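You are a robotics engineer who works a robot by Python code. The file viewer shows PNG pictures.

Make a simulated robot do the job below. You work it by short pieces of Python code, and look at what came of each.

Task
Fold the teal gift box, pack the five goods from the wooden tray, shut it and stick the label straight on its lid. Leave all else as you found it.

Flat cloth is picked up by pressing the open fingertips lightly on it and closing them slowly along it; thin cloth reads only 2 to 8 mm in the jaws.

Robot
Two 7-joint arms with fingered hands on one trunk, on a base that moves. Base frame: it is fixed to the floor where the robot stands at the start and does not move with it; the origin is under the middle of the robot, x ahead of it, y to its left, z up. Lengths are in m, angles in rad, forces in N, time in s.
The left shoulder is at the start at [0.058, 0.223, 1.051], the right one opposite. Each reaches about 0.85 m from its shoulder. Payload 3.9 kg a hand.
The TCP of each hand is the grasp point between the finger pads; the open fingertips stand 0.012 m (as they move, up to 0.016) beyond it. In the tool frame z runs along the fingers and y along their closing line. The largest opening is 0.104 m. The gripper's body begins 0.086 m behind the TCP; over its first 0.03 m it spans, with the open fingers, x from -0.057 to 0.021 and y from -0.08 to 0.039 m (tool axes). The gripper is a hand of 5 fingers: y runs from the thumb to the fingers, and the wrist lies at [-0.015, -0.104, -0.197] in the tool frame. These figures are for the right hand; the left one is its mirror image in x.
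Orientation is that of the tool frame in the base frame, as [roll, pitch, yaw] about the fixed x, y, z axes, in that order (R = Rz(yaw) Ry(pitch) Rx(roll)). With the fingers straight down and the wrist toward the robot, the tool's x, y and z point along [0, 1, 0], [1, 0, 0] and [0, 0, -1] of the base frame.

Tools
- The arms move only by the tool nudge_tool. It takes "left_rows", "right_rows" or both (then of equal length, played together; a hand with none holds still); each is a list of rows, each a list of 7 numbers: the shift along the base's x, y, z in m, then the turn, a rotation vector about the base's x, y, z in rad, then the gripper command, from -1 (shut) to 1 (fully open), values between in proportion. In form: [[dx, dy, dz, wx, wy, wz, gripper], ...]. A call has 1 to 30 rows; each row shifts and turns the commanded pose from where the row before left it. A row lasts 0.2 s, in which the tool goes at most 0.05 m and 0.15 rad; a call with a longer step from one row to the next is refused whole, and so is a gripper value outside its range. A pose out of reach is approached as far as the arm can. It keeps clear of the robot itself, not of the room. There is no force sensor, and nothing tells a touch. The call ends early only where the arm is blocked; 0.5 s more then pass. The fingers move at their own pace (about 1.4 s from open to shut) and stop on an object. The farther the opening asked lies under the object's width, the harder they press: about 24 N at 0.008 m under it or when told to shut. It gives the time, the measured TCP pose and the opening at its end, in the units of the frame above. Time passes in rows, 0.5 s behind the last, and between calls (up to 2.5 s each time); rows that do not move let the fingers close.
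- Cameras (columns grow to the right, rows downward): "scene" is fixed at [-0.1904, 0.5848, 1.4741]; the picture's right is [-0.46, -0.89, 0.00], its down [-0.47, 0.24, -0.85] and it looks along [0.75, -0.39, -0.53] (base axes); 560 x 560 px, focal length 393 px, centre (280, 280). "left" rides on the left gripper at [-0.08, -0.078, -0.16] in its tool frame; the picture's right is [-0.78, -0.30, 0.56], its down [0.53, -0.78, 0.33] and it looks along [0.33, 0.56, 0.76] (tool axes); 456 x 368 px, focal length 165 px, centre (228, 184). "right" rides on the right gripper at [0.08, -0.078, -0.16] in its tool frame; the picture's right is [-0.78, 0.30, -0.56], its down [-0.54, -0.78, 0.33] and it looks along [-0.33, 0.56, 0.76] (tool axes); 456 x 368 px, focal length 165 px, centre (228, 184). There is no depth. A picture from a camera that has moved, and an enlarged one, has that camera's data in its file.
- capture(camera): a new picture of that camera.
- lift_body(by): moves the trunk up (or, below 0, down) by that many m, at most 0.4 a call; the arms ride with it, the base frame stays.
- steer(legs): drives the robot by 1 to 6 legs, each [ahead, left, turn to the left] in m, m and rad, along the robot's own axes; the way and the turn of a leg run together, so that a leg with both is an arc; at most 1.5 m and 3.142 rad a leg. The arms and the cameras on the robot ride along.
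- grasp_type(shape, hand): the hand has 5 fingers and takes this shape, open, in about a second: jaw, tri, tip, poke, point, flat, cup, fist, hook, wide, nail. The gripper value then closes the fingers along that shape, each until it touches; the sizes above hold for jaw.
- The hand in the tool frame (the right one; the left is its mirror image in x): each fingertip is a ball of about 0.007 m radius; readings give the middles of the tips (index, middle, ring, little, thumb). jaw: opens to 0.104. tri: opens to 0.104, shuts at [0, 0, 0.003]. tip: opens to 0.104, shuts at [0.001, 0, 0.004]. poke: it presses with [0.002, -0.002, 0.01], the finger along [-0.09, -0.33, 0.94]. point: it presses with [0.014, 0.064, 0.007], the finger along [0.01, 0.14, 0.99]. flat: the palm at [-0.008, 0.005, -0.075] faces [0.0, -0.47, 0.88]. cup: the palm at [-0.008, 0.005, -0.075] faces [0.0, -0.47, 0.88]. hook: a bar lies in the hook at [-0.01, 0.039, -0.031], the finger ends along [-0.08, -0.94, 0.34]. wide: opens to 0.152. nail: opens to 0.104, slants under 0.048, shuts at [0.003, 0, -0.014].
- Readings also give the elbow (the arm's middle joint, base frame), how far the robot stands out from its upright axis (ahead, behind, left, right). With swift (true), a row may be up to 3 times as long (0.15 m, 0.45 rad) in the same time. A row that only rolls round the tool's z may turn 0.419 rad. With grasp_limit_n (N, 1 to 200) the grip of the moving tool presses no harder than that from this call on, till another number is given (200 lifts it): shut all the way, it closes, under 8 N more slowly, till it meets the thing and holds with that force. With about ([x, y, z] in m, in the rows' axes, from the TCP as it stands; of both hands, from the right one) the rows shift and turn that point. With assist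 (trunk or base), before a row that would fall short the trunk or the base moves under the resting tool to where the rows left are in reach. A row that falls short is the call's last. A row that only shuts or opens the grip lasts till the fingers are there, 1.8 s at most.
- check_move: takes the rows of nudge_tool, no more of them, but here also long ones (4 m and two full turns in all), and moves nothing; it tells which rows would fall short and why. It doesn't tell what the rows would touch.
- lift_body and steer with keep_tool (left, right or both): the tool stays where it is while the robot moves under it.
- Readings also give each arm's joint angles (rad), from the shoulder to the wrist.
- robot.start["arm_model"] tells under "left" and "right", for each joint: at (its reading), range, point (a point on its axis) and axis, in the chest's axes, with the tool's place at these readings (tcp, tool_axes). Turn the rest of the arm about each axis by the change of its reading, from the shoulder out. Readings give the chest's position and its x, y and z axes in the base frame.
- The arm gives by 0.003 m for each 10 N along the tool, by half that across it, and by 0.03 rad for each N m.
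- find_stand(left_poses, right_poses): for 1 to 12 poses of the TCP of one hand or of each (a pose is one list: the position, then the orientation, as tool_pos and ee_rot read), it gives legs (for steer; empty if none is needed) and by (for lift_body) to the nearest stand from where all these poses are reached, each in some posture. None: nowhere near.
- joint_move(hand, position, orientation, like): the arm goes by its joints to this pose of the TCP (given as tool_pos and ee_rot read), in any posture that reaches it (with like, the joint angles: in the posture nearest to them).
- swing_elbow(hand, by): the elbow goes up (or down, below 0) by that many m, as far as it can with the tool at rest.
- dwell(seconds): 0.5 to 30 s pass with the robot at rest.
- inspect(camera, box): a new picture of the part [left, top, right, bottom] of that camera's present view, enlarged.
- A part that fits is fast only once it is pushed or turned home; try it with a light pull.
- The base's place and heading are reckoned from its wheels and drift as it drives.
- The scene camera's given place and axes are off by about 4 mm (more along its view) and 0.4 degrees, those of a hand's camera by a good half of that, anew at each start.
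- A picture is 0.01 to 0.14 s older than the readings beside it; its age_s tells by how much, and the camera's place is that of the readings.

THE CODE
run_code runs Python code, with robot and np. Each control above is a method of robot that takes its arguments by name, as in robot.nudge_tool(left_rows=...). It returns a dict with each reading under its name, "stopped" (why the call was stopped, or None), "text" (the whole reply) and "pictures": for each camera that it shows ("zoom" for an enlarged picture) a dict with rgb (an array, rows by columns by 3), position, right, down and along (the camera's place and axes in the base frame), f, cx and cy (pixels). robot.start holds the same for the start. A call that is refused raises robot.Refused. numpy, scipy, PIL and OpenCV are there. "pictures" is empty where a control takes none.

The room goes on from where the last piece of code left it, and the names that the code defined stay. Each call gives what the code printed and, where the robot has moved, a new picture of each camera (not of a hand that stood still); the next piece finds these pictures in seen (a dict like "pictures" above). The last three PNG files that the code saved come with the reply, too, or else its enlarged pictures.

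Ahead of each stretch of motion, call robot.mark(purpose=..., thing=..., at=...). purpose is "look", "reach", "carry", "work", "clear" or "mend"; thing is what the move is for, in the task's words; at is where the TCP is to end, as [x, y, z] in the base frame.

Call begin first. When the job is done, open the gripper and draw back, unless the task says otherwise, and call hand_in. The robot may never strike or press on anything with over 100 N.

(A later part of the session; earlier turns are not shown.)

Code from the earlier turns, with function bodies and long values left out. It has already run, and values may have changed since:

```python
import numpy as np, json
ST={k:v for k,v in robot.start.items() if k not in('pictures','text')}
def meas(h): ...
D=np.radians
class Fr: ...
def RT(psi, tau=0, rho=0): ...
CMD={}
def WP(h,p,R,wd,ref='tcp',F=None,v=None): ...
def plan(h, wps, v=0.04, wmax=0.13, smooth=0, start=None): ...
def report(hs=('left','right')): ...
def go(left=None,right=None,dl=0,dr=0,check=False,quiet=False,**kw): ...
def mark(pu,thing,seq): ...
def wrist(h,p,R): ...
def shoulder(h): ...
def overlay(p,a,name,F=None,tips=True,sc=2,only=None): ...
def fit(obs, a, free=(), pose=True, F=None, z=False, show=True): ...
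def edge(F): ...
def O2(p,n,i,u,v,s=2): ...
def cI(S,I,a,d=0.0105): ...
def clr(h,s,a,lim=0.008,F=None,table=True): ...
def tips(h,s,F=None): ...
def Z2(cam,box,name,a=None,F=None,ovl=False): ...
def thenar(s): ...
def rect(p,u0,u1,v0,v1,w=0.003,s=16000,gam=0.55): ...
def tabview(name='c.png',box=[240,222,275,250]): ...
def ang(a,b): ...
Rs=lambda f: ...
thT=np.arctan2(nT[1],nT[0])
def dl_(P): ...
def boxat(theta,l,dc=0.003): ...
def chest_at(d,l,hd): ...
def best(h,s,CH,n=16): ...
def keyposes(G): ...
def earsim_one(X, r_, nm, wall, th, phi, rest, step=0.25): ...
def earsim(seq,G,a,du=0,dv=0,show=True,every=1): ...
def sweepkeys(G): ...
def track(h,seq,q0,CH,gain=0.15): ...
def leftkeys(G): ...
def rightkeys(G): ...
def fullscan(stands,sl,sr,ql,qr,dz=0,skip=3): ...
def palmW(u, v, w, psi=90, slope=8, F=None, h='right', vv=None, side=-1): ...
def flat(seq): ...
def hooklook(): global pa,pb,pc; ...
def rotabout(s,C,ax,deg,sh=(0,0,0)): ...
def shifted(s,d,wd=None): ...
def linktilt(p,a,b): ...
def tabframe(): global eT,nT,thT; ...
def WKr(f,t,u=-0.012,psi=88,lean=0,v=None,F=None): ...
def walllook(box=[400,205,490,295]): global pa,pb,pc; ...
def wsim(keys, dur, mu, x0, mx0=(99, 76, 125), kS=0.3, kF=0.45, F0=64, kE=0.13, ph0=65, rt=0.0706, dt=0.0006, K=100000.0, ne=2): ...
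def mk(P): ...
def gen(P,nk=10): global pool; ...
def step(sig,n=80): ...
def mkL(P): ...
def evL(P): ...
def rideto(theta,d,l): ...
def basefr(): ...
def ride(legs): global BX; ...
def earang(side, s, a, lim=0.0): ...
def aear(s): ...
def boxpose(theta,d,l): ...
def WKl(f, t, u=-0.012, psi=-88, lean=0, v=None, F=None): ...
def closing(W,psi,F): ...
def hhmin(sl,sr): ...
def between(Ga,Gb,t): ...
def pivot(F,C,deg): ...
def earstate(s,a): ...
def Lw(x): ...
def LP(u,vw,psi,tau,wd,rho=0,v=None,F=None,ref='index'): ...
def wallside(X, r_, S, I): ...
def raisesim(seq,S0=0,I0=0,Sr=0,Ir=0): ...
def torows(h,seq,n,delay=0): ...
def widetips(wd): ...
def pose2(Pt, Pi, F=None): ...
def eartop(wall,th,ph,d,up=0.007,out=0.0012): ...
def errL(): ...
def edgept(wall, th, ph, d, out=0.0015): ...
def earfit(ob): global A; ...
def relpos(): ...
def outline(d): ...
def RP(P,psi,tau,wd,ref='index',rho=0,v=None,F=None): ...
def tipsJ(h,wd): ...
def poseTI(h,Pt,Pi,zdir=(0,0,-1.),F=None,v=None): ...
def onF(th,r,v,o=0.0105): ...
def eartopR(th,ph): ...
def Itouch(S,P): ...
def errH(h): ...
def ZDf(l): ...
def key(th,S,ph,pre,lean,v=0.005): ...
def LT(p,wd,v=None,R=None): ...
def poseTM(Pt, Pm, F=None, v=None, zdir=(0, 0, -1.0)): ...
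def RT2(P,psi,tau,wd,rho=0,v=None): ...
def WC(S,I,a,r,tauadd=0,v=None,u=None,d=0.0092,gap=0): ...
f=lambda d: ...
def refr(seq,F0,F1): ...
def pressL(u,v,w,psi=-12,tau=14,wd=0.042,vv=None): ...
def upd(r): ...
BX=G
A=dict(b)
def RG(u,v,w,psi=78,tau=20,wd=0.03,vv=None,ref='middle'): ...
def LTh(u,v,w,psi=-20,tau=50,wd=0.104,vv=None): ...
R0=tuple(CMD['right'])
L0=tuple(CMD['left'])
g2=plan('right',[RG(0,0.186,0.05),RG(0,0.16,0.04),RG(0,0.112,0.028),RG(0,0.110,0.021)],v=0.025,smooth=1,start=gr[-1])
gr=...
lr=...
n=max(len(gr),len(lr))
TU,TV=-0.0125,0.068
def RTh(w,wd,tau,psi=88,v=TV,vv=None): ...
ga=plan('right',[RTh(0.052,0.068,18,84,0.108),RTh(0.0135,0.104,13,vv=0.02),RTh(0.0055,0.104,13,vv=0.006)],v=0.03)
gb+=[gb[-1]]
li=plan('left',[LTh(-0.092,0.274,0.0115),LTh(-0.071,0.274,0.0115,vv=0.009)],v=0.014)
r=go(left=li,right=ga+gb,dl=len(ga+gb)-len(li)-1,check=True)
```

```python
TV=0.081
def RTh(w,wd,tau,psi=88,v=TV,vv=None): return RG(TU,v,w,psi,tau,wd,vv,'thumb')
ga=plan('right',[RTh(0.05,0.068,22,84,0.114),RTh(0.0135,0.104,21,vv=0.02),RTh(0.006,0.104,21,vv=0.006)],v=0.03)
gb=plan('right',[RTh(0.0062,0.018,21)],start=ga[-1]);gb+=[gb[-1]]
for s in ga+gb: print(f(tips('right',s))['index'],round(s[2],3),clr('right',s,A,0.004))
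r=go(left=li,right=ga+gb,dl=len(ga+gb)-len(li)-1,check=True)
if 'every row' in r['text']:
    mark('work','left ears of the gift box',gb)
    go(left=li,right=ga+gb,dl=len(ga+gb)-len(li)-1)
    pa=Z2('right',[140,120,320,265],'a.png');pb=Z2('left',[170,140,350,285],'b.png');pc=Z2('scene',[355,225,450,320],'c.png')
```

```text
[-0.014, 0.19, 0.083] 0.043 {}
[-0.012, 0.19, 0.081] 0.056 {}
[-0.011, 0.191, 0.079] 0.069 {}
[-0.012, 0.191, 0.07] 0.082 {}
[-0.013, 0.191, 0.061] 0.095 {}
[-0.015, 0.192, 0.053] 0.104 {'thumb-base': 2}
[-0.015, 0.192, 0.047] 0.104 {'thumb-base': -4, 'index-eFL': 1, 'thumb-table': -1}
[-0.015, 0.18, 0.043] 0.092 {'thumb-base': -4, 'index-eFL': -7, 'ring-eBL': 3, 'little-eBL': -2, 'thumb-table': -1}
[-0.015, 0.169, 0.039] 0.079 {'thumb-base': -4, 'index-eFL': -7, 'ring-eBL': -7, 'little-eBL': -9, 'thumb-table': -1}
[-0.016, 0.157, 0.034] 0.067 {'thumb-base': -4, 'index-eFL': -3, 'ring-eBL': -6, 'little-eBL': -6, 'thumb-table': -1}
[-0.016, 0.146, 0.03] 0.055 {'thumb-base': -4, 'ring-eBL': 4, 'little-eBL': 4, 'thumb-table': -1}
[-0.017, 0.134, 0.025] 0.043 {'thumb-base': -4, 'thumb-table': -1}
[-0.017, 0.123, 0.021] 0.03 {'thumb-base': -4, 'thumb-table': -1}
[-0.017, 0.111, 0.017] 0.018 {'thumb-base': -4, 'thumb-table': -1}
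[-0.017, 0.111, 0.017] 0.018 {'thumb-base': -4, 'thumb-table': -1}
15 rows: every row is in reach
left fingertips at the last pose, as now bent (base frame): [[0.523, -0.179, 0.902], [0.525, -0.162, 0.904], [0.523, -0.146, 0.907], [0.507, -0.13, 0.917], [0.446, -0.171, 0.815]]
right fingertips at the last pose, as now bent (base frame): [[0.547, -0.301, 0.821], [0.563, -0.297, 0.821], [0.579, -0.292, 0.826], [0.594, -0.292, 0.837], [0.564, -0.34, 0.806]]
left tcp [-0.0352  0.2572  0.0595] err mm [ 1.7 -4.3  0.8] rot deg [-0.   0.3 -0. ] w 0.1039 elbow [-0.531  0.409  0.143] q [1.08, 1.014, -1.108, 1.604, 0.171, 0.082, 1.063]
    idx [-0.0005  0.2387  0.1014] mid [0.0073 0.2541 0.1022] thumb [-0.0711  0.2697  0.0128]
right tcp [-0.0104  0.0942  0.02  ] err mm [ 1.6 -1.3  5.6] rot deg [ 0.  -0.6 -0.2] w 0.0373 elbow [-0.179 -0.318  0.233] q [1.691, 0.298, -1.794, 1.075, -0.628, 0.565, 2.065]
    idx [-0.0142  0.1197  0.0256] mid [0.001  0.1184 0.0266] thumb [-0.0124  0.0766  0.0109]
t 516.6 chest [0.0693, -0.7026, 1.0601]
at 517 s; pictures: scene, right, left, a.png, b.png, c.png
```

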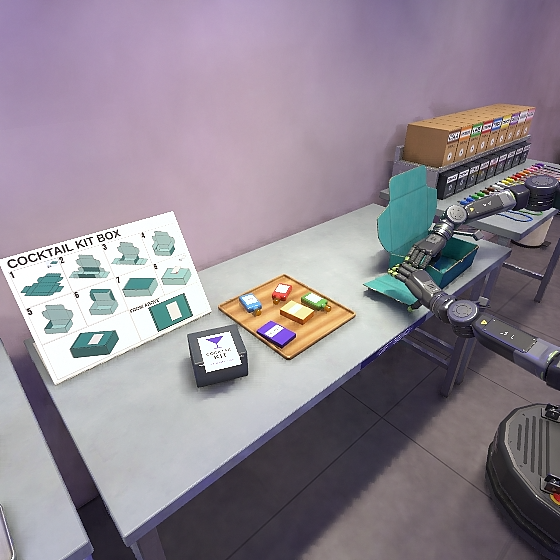

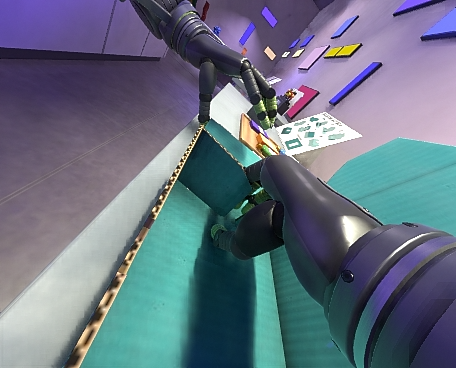

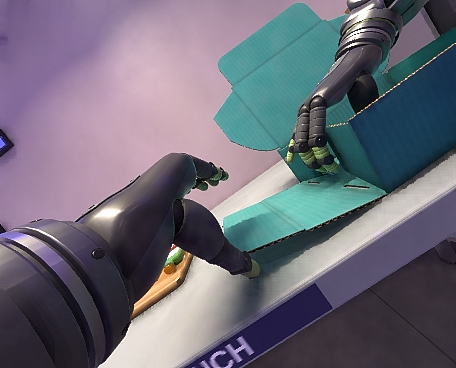

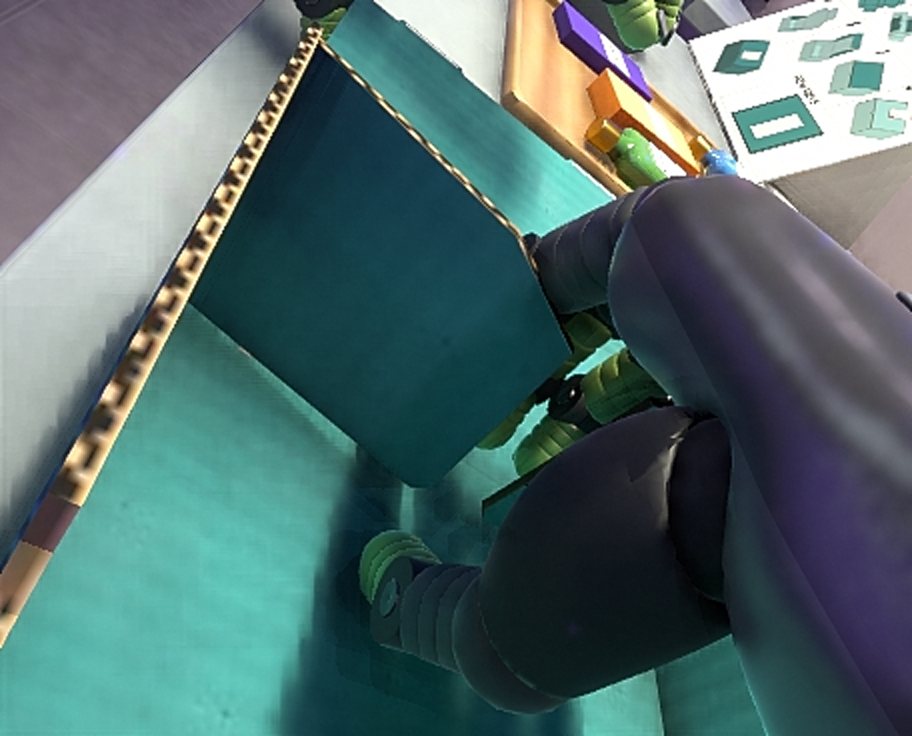

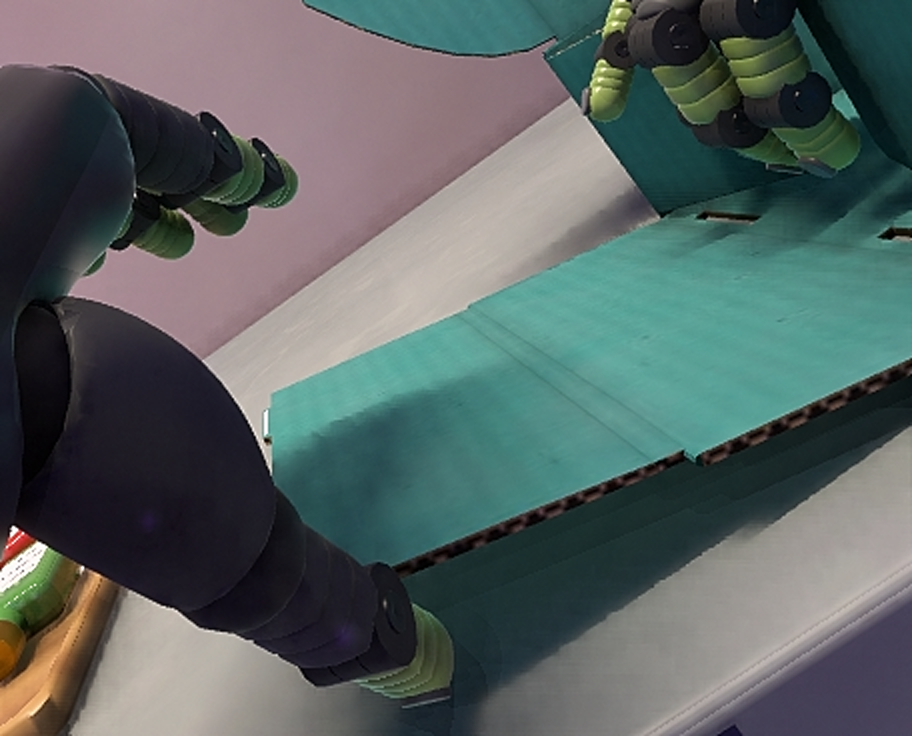

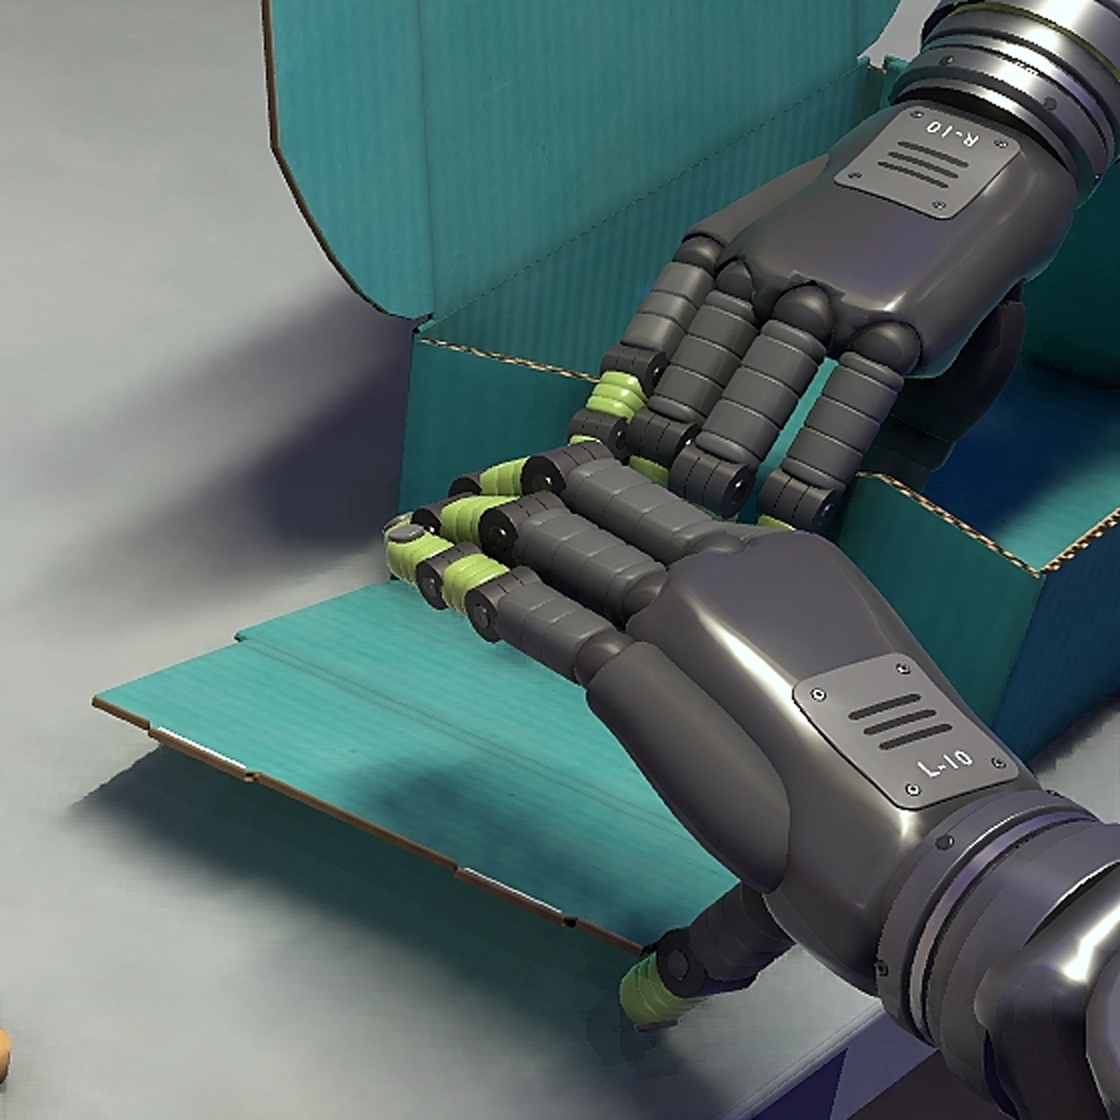

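```python
def onI(S,I,a,u=-0.064,d=0.0105,vv=None,psi=-20,tau=50):
    p=cI(S,I,a,d);return LTh(u,-p[0]+0.003,p[1],psi,tau,vv=vv)
up=plan('left',[onI(16,6,0.058,-0.067),onI(32,13,0.048),onI(48,20,0.042),onI(62,24,0.04),onI(75,27,0.04),onI(86,29,0.04)],v=0.024)
up.append(up[-1])
Rm=(*meas('right'),0.03)
for s in up: print(f(tips('left',s))['thumb'],hhmin(s,Rm),clr('left',s,{**A,'SL':0,'IL':0,'eFL':105,'eBL':105},0.01))
r=go(left=up,check=True)
if 'every row' in r['text']:
    mark('work','left side wall of the gift box',up)
    go(left=up)
    pa=Z2('right',[140,60,320,205],'a.png');pb=Z2('left',[170,170,400,355],'b.png');pc=Z2('scene',[355,205,465,315],'c.png')
```

```text
[-0.068, 0.271, 0.033] (np.float64(0.114), np.str_('index'), np.str_('middle')) {}
[-0.066, 0.26, 0.052] (np.float64(0.112), np.str_('index'), np.str_('middle')) {}
[-0.064, 0.247, 0.07] (np.float64(0.113), np.str_('index'), np.str_('middle')) {}
[-0.064, 0.23, 0.086] (np.float64(0.11), np.str_('index'), np.str_('middle')) {}
[-0.064, 0.213, 0.1] (np.float64(0.101), np.str_('thumb'), np.str_('middle')) {}
[-0.064, 0.193, 0.111] (np.float64(0.089), np.str_('thumb'), np.str_('middle')) {}
[-0.064, 0.173, 0.12] (np.float64(0.077), np.str_('thumb'), np.str_('index')) {}
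[-0.064, 0.151, 0.125] (np.float64(0.063), np.str_('thumb'), np.str_('index')) {}
[-0.064, 0.129, 0.127] (np.float64(0.048), np.str_('thumb'), np.str_('index')) {}
[-0.064, 0.129, 0.127] (np.float64(0.048), np.str_('thumb'), np.str_('index')) {}
10 rows: every row is in reach
left fingertips at the last pose, as now bent (base frame): [[0.575, -0.315, 1.018], [0.578, -0.298, 1.019], [0.576, -0.282, 1.022], [0.56, -0.265, 1.032], [0.499, -0.307, 0.93]]
left tcp [-0.0274  0.1126  0.1748] err mm [ 2.4 -3.9  0.7] rot deg [-0.1  0.1  0.1] w 0.0971 elbow [-0.458  0.394  0.197] q [1.473, 0.871, -1.328, 1.913, 0.183, -0.442, 1.236]
    idx [0.0072 0.0942 0.2168] mid [0.015  0.1096 0.2176] thumb [-0.0618  0.1242  0.1287]
right tcp [-0.0106  0.0933  0.0173] err mm [ 1.4 -2.2  2.9] rot deg [-0.2  0.1 -0.1] w 0.0159 elbow [-0.176 -0.314  0.23 ] q [1.688, 0.293, -1.792, 1.063, -0.625, 0.579, 2.063]
    idx [-0.0161  0.1044  0.0182] mid [0.0012 0.1065 0.0192] thumb [-0.0125  0.084   0.0115]
t 519.4 chest [0.0706, -0.7024, 1.0589]
at 521 s; pictures: scene, right, left, a.png, b.png, c.png
```

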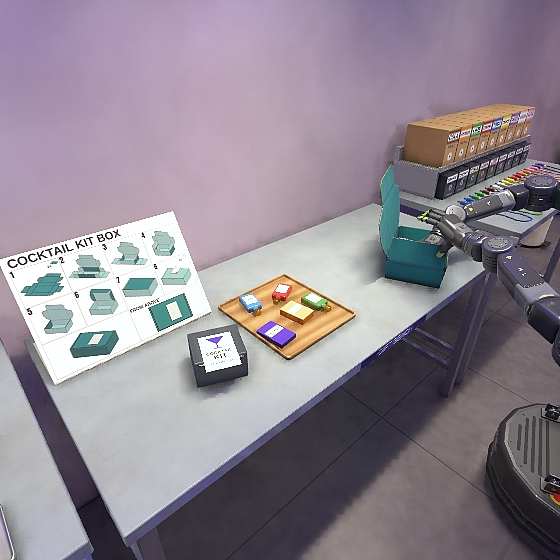

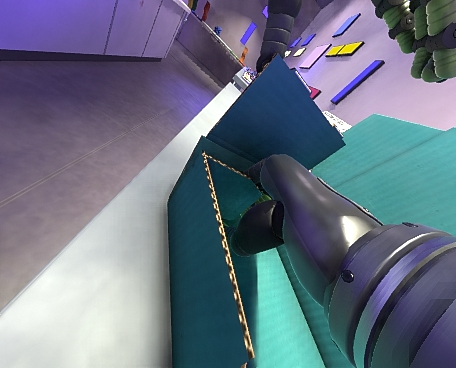

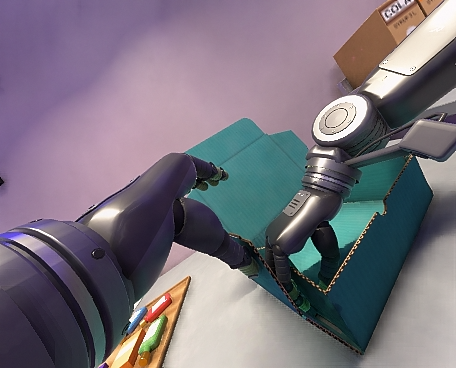

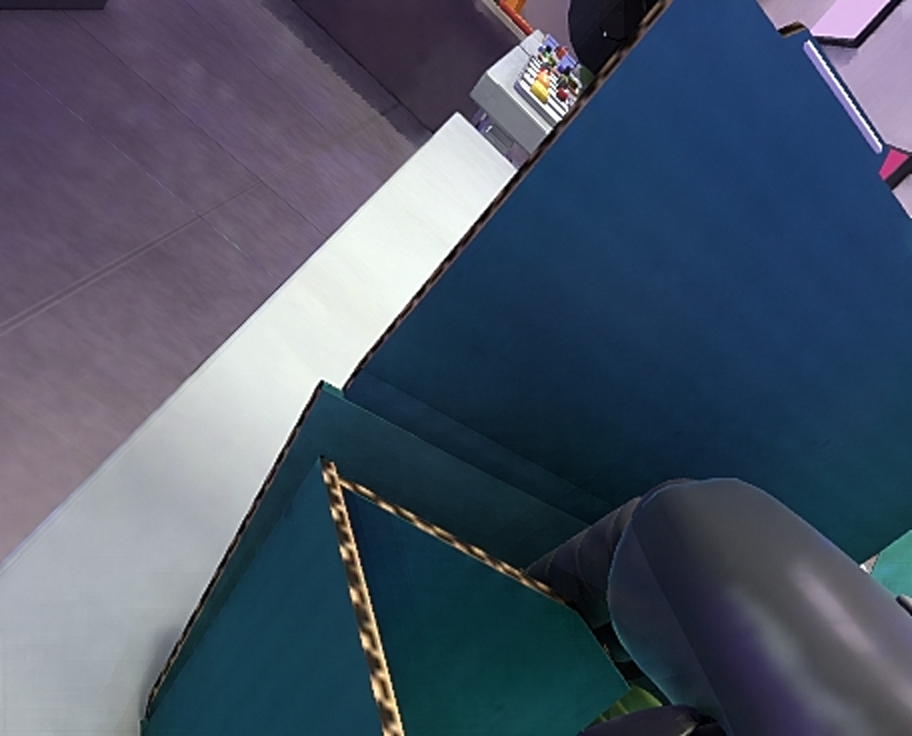

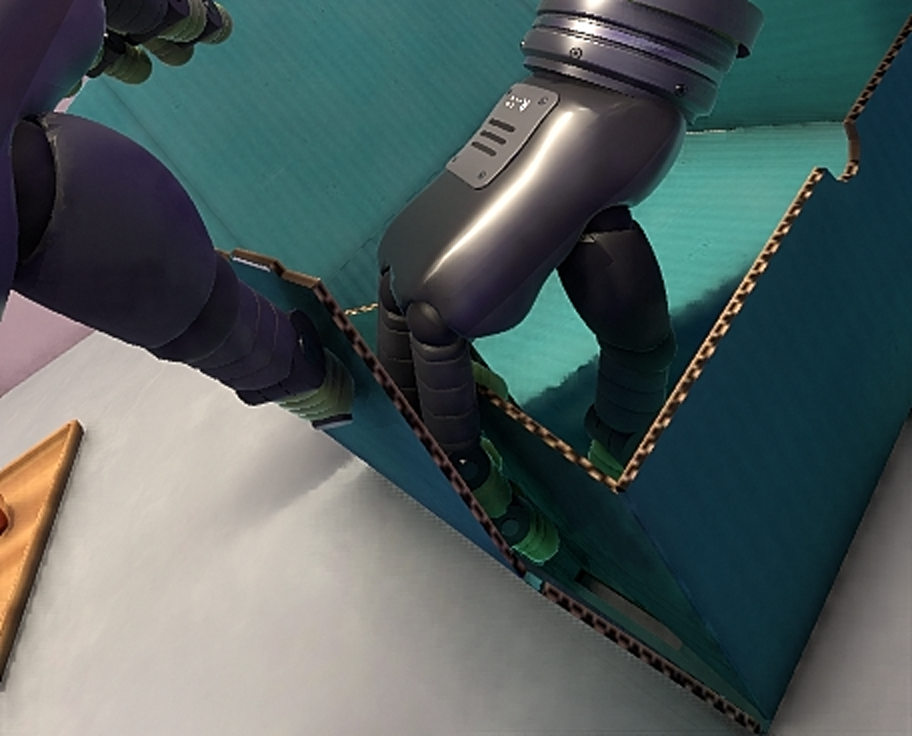

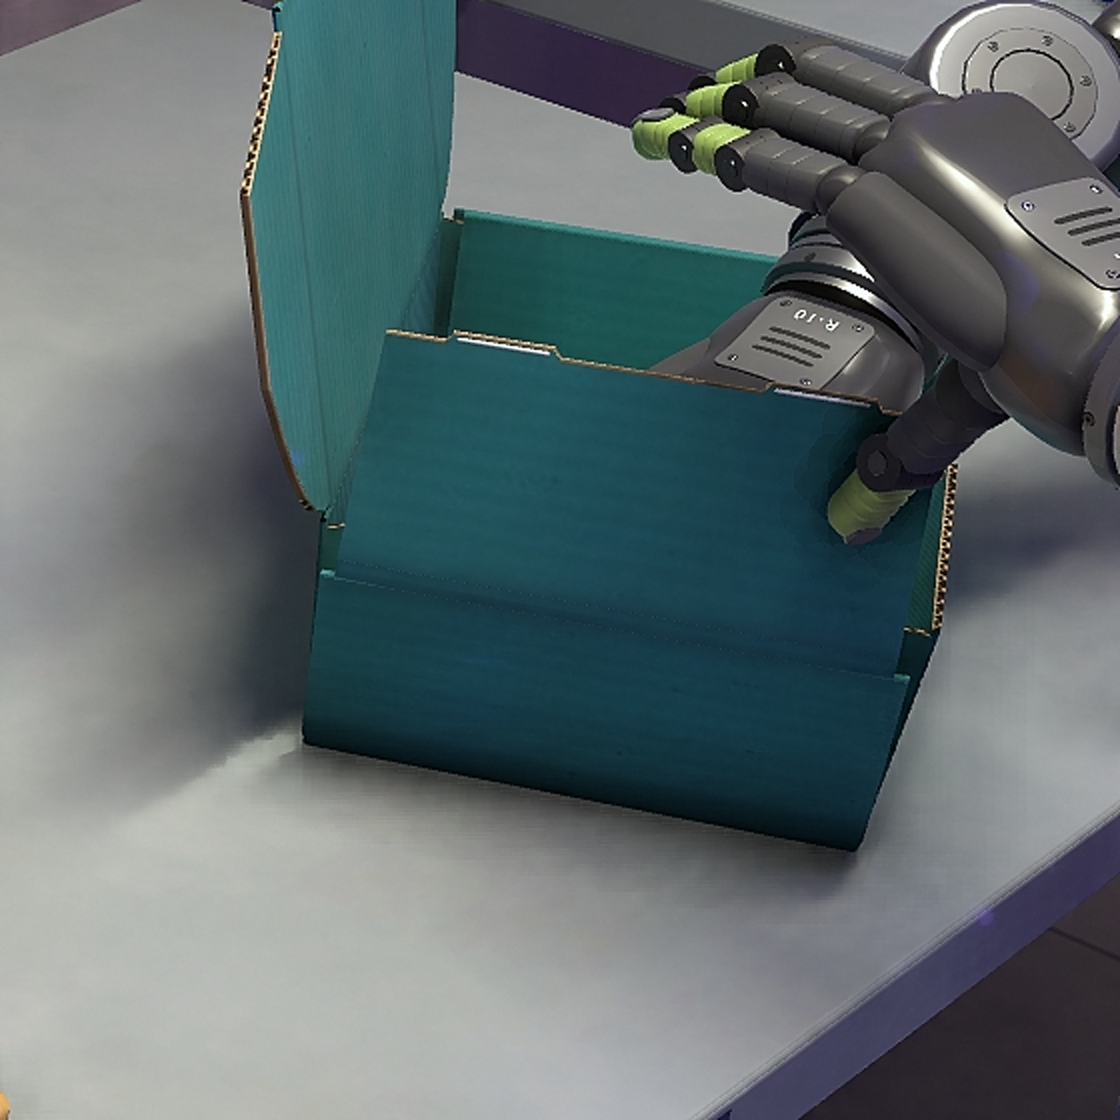

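```python
obs=[O2(pc,'SL',0,858,845),O2(pc,'SL',3,304,738),O2(pc,'SL',1,908,677),O2(pc,'SL',2,321,571),O2(pc,'IL',2,386,332),O2(pc,'F',2,934,632),O2(pc,'B',2,325,522),O2(pc,'IR',3,463,213),O2(pc,'fL',3,270,385),O2(pc,'fL',4,248,192),
O2(pb,'SL',0,766,724),O2(pb,'SL',1,548,585),O2(pb,'IL',1,319,283),O2(pb,'F',2,620,486),O2(pa,'SL',1,325,386),O2(pa,'SL',0,146,720),O2(pa,'F',2,331,463)]
A2=dict(A);A2.update(SL=75,IL=25,eFL=105,eBL=105)
G,b=fit(obs,A2,['F','B','SL','IL','lid'],F=Fr(BX.O,BX.th+D(25)))
BXp=BX;BX=G;A=dict(b)
print(dl_(BX.O),np.degrees(BX.th-thT),edge(BX))
for c in([-0.083,0.129,0],[-0.083,-0.129,0],[0.083,0.129,0]): print(np.round(dl_(BX.w(c)),3))
print('base in box',np.round(BX.b(np.r_[ST['robot x, y, heading'][:2],0.8]),3),np.degrees(ST['robot x, y, heading'][2]-BX.th))
print('shoulders',np.round(BX.b(shoulder('left')),3),np.round(BX.b(shoulder('right')),3))
report()
overlay(pa,A,'a.png');overlay(pb,A,'b.png');overlay(pc,A,'c.png')
```

```text
shift [ 0.0504 -0.0235 -0.    ] turn -1.47 heading 42.0 {'F': np.float64(84.5), 'B': np.float64(86.1), 'SL': np.float64(71.0), 'IL': np.float64(20.8), 'lid': np.float64(-9.1)} res mm [ 1.  -1.2 -0.7 -1.2  0.4 -1.   0.  -0.6 -0.4 -1.   0.9 -2.9 -0.  -1.5 -0.5 -1.2 -0.1  1.4  0.1  0.5 -1.4 -1.5 -2.2 -0.9 -1.2 -0.7 -0.8 -2.6 -2.7
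 -3.6 -2.5 -1.3 -1.3 -2.4]
(np.float64(0.1731561093249661), np.float64(-0.22591206129285288)) 26.096528663430316 (np.float64(-0.19281253164153986), np.float64(0.4898198204772384))
[ 0.042 -0.147]
[ 0.155 -0.378]
[ 0.191 -0.074]
base in box [-0.658  0.157 -0.001] -9.222284275118447
shoulders [-0.568  0.372  0.251] [-0.639 -0.069  0.252]
left tcp [-0.0311  0.1364  0.1748] err mm [ 0.7 -4.5  0.7] rot deg [-0.1  0.2  0.1] w 0.0971 elbow [-0.314  0.567  0.197] q [1.473, 0.871, -1.328, 1.913, 0.183, -0.442, 1.236]
    idx [-0.0067  0.1057  0.2168] mid [0.0065 0.1167 0.2176] thumb [-0.0581  0.1608  0.1287]
right tcp [-0.0234  0.1119  0.0173] err mm [ 0.4 -2.6  2.9] rot deg [-0.1  0.1 -0.1] w 0.0159 elbow [-0.338 -0.196  0.23 ] q [1.688, 0.293, -1.792, 1.063, -0.625, 0.579, 2.063]
    idx [-0.024   0.1243  0.0182] mid [-0.0073  0.1193  0.0192] thumb [-0.0289  0.1042  0.0115]
t 519.4 chest [0.0706, -0.7024, 1.0589]
at 521 s; pictures: a.png, b.png, c.png
```

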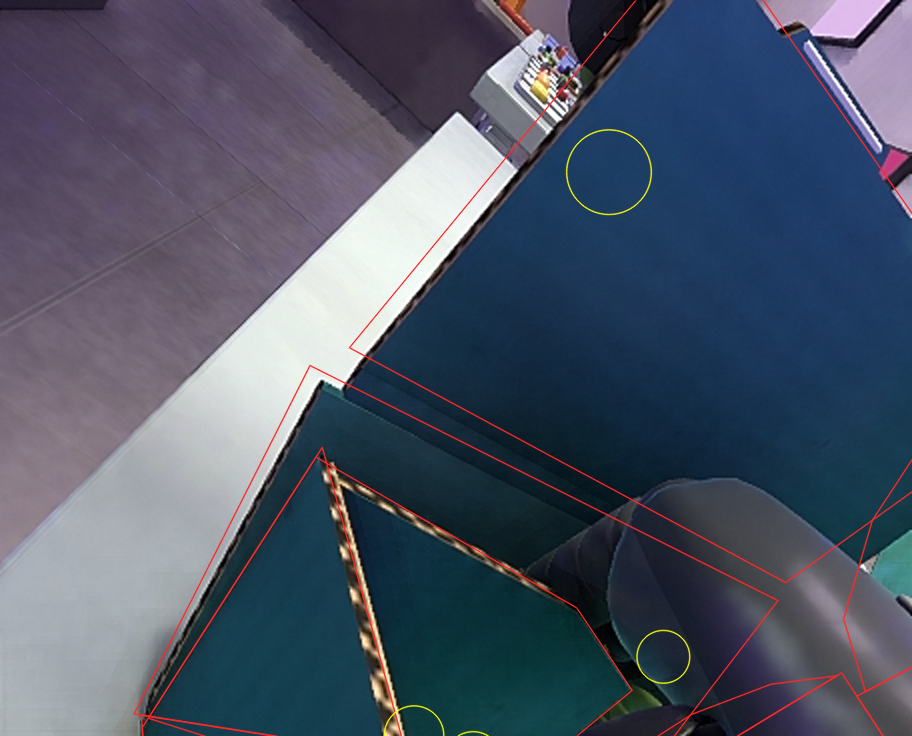

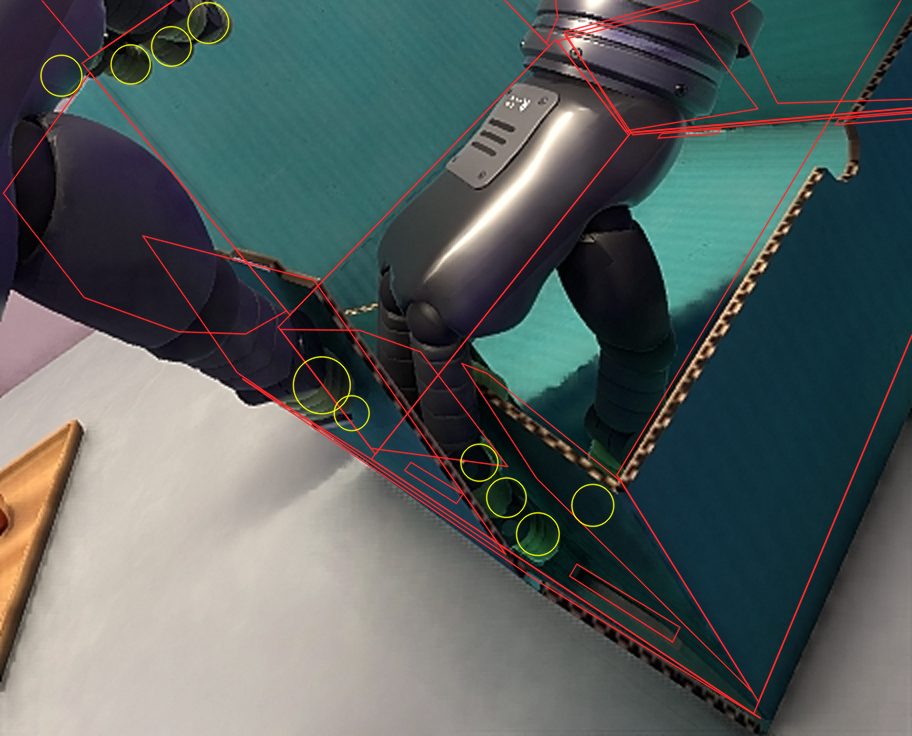

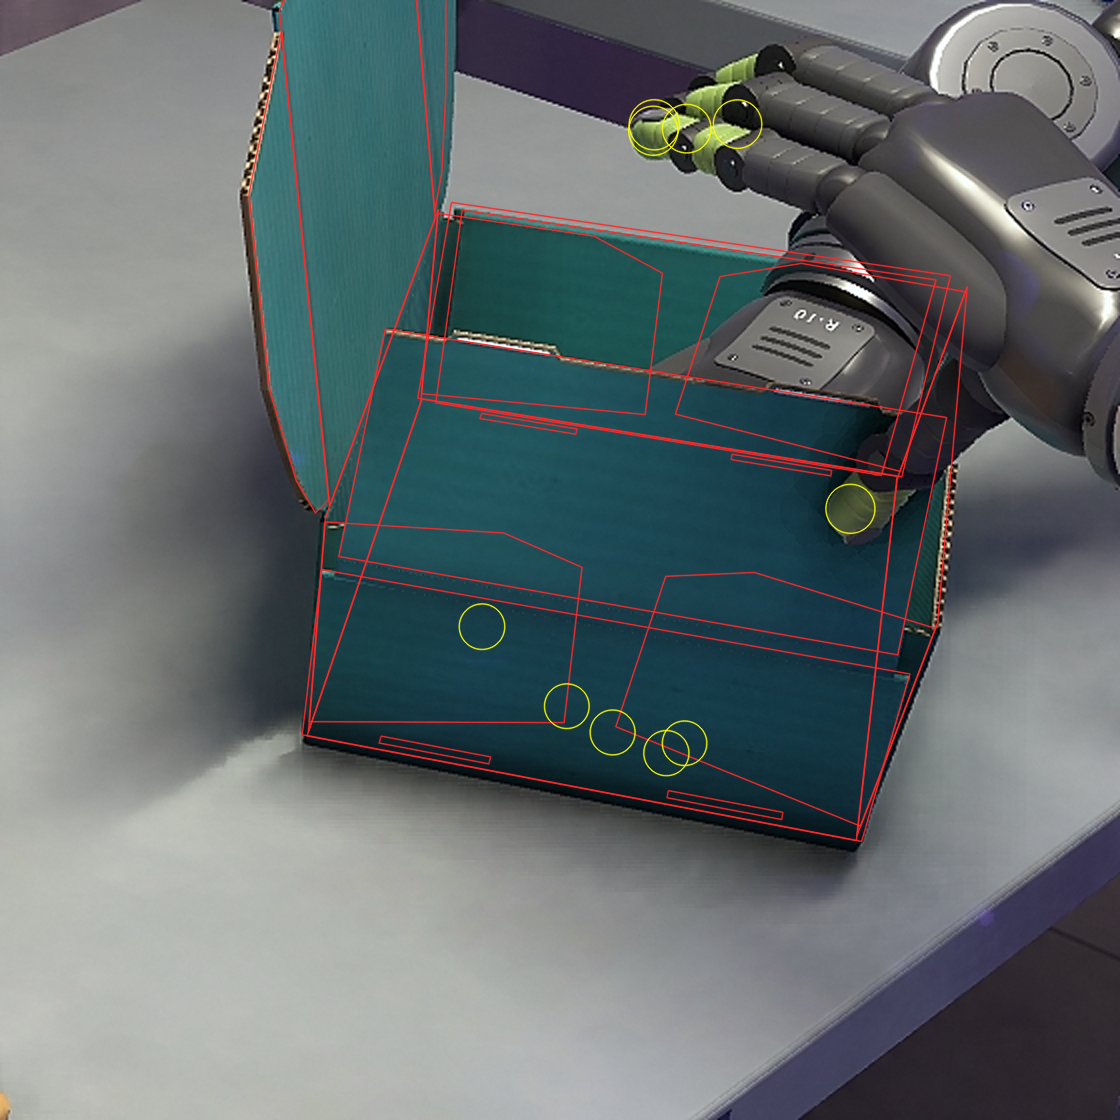

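```python
def ang(s):
    R=BX.R.T@s[1];y=R[:,1];return round(float(np.degrees(np.arctan2(y[1],y[0]))),1),round(float(np.degrees(np.arcsin(y[2]))),1)
L0=tuple(CMD['left']);R0=tuple(CMD['right']);print(ang(L0),ang(R0),f(tips('left',L0)),f(tips('right',R0)))
def onI(S,I,a,u=-0.058,d=0.0105,vv=None,psi=-43.5,tau=50,wd=0.104):
    p=cI(S,I,a,d);return LTh(u,-p[0]+0.004,p[1],psi,tau,wd,vv=vv)
dn=plan('left',[onI(60,16,0.04),onI(43,7,0.036)],v=0.022);dn.append(dn[-1])
t0=tips('right',R0)['thumb']
def RF(v,w,wd,psi=4,tau=8,u=-0.091,vv=None): return WP('right',[u,v,w],RT(psi,tau),wd,v=vv)
ro=plan('right',[RG(t0[0],t0[1],t0[2],66,27,0.036,None,'thumb')])
ro+=plan('right',[RG(t0[0]-0.002,t0[1]-0.006,0.04,66,24,0.038,0.025,'thumb'),RG(t0[0]-0.008,t0[1]-0.02,0.088,62,20,0.04,0.035,'thumb'),RF(0.02,0.118,0.05,32,16,-0.07),RF(-0.04,0.105,0.055,6,9),RF(-0.04,0.088,0.055,vv=0.02)],v=0.04,smooth=1,start=ro[-1])
ro.append(ro[-1])
Aq={**A,'SL':43,'IL':7,'eFL':90,'eBL':90}
for s in ro: print(np.round(BX.b(s[0]),3),ang(s),hhmin(dn[-1],s)[0],clr('right',s,Aq,0.006))
print(clr('left',dn[-1],Aq,0.01),len(dn))
r=go(left=dn,right=ro,dr=len(dn)-1,check=True)
```

```text
(-43.5, 50.0) (64.5, 21.0) {'thumb': [-0.058, 0.166, 0.127], 'index': [-0.007, 0.109, 0.217], 'middle': [0.005, 0.121, 0.217], 'ring': [0.015, 0.135, 0.22]} {'thumb': [-0.03, 0.101, 0.006], 'index': [-0.022, 0.131, 0.017], 'middle': [-0.007, 0.125, 0.016], 'ring': [0.008, 0.117, 0.021]}
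[-0.023  0.118  0.017] (65.2, 24.0) 0.073 {'thumb-base': -4, 'middle-eFL': -4, 'index-eFL': -10, 'middle-eBL': 2, 'ring-eBL': -8, 'little-eBL': 6, 'middle-SL': 5, 'index-SL': 1, 'thumb-table': -1}
[-0.021  0.121  0.02 ] (66.0, 27.0) 0.073 {'thumb-base': -4, 'middle-eFL': 2, 'index-eFL': -8, 'middle-eBL': 5, 'ring-eBL': -10, 'little-eBL': -1, 'middle-SL': 5, 'index-SL': 1, 'thumb-table': -1}
[-0.022  0.117  0.044] (66.0, 24.9) 0.056 {'middle-eFL': 2, 'index-eFL': -1, 'middle-eBL': 4, 'ring-eBL': -9, 'little-eBL': 2}
[-0.024  0.11   0.071] (64.5, 22.5) 0.042 {'middle-eFL': 3, 'index-eFL': 1, 'ring-eBL': 5}
[-0.029  0.099  0.094] (61.4, 19.9) 0.038 {}
[-0.037  0.082  0.104] (54.4, 19.0) 0.053 {}
[-0.047  0.063  0.109] (47.5, 18.1) 0.074 {}
[-0.057  0.044  0.113] (40.5, 17.1) 0.097 {}
[-0.067  0.025  0.116] (33.7, 16.2) 0.116 {}
[-0.074  0.008  0.115] (26.8, 14.6) 0.135 {}
[-0.08  -0.007  0.112] (20.0, 12.8) 0.152 {}
[-0.085 -0.023  0.109] (13.3, 11.0) 0.169 {}
[-0.089 -0.035  0.102] (6.6, 9.2) 0.184 {}
[-0.091 -0.04   0.088] (4.0, 8.0) 0.192 {}
[-0.091 -0.04   0.088] (4.0, 8.0) 0.192 {}
{'thumb-IL': -11} 5
19 rows: right hand would fall short: row 14, 15, 16, 17, 18 (row 14: joint 3, 7 at its end (1 is at the shoulder); short by 0.016 m and 0.105 rad; another posture of the arm reaches the last pose; with assist the robot looks for a place from which the rows are in reach)
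left fingertips at the last pose, as now bent (base frame): [[0.536, -0.271, 0.972], [0.538, -0.254, 0.973], [0.536, -0.238, 0.977], [0.52, -0.221, 0.986], [0.46, -0.263, 0.885]]
right fingertips at the last pose, as now bent (base frame): [[0.618, -0.466, 0.89], [0.632, -0.476, 0.889], [0.643, -0.487, 0.893], [0.648, -0.502, 0.906], [0.601, -0.492, 0.887]]
at 521 s; pictures: scene
```

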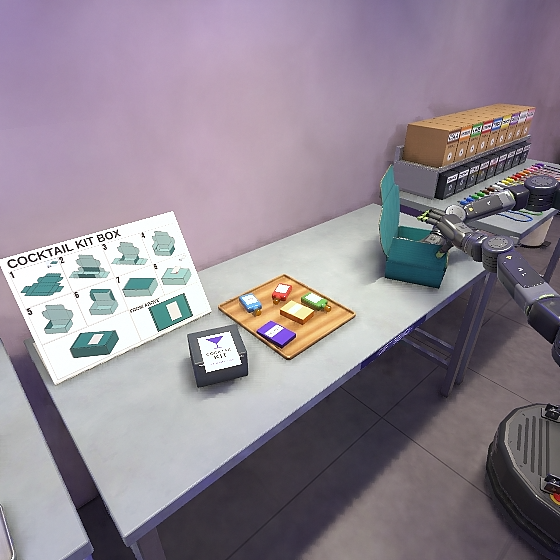

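```python
r1=plan('right',[RG(t0[0],t0[1],t0[2],66,27,0.036,None,'thumb')])
def mk(pv,tv,wv=0.135):
    a=plan('right',[RG(t0[0]-0.002,t0[1]-0.006,0.04,66,24,0.038,0.025,'thumb'),RG(t0[0]-0.008,t0[1]-0.02,0.092,60,27,0.04,0.035,'thumb'),RF(0.03,wv,0.045,pv,tv,-0.07),RF(-0.04,0.105,0.055,6,12),RF(-0.04,0.088,0.055,vv=0.02)],v=0.04,wmax=0.145,smooth=1,start=r1[-1])
    return r1+a+[a[-1]]
import io,contextlib
def chk(**k):
    b=io.StringIO()
    with contextlib.redirect_stdout(b): r=go(check=True,**k)
    return r['text'].split('\n')[0][:170]
for pv in(15,25,35):
    for tv in(45,55,65):
        s=mk(pv,tv);print(pv,tv,len(s),chk(right=s))
```

```text
15 45 17 every row is in reach
15 55 19 every row is in reach
15 65 21 every row is in reach
25 45 17 every row is in reach
25 55 18 every row is in reach
25 65 20 every row is in reach
35 45 16 every row is in reach
35 55 18 every row is in reach
35 65 20 every row is in reach
at 521 s; pictures: scene
```

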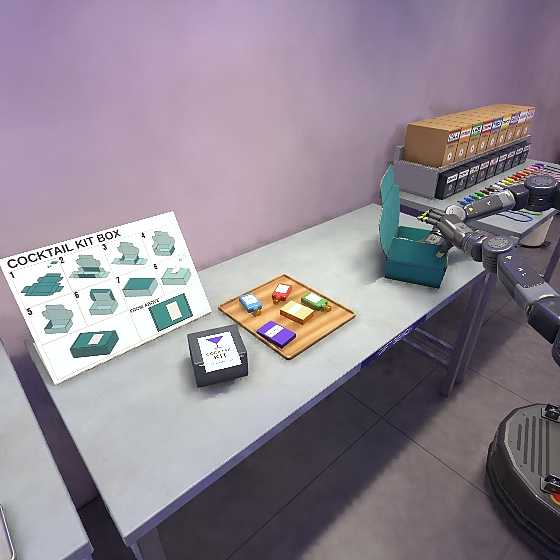

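```python
ro=mk(28,48,0.128)
bad=[(i,clr('right',s,Aq,0.008)) for i,s in enumerate(ro) if i>4 and clr('right',s,Aq,0.008)];print(bad,min(hhmin(dn[-1],s)[0] for s in ro))
r=go(left=dn,right=ro,dr=len(dn)-1,check=True)
if 'every row' in r['text'] and not bad:
    mark('reach','front wall of the gift box',ro)
    go(left=dn,right=ro,dr=len(dn)-1)
    pa=Z2('right',[60,90,360,332],'a.png');pb=Z2('left',[170,140,400,325],'b.png');pc=Z2('scene',[355,205,465,315],'c.png')
```

```text
[] 0.04
21 rows: every row is in reach
left fingertips at the last pose, as now bent (base frame): [[0.536, -0.271, 0.972], [0.538, -0.254, 0.973], [0.536, -0.238, 0.977], [0.52, -0.221, 0.986], [0.46, -0.263, 0.885]]
right fingertips at the last pose, as now bent (base frame): [[0.618, -0.466, 0.89], [0.632, -0.476, 0.889], [0.643, -0.487, 0.893], [0.648, -0.502, 0.907], [0.601, -0.492, 0.887]]
left tcp [-0.0338  0.1956  0.1295] err mm [-2.2 -4.4  1.3] rot deg [-0.3  0.   0. ] w 0.0963 elbow [-0.355  0.601  0.172] q [1.271, 1.009, -1.222, 1.925, 0.061, -0.284, 1.271]
    idx [-0.0095  0.165   0.1716] mid [0.0037 0.176  0.1725] thumb [-0.0612  0.2213  0.0826]
right tcp [-0.0907 -0.0423  0.09  ] err mm [ 0.3 -2.3  2. ] rot deg [-0.2 -0.   0.1] w 0.0539 elbow [-0.418 -0.215  0.447] q [2.47, 0.372, -2.525, 1.819, 1.136, -0.501, 1.527]
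    idx [-0.0561 -0.0327  0.0913] mid [-0.0557 -0.0511  0.0905] thumb [-0.1251 -0.0451  0.0825]
t 525.4 chest [0.0715, -0.7023, 1.0571]
at 527 s; pictures: scene, right, left, a.png, b.png, c.png
```

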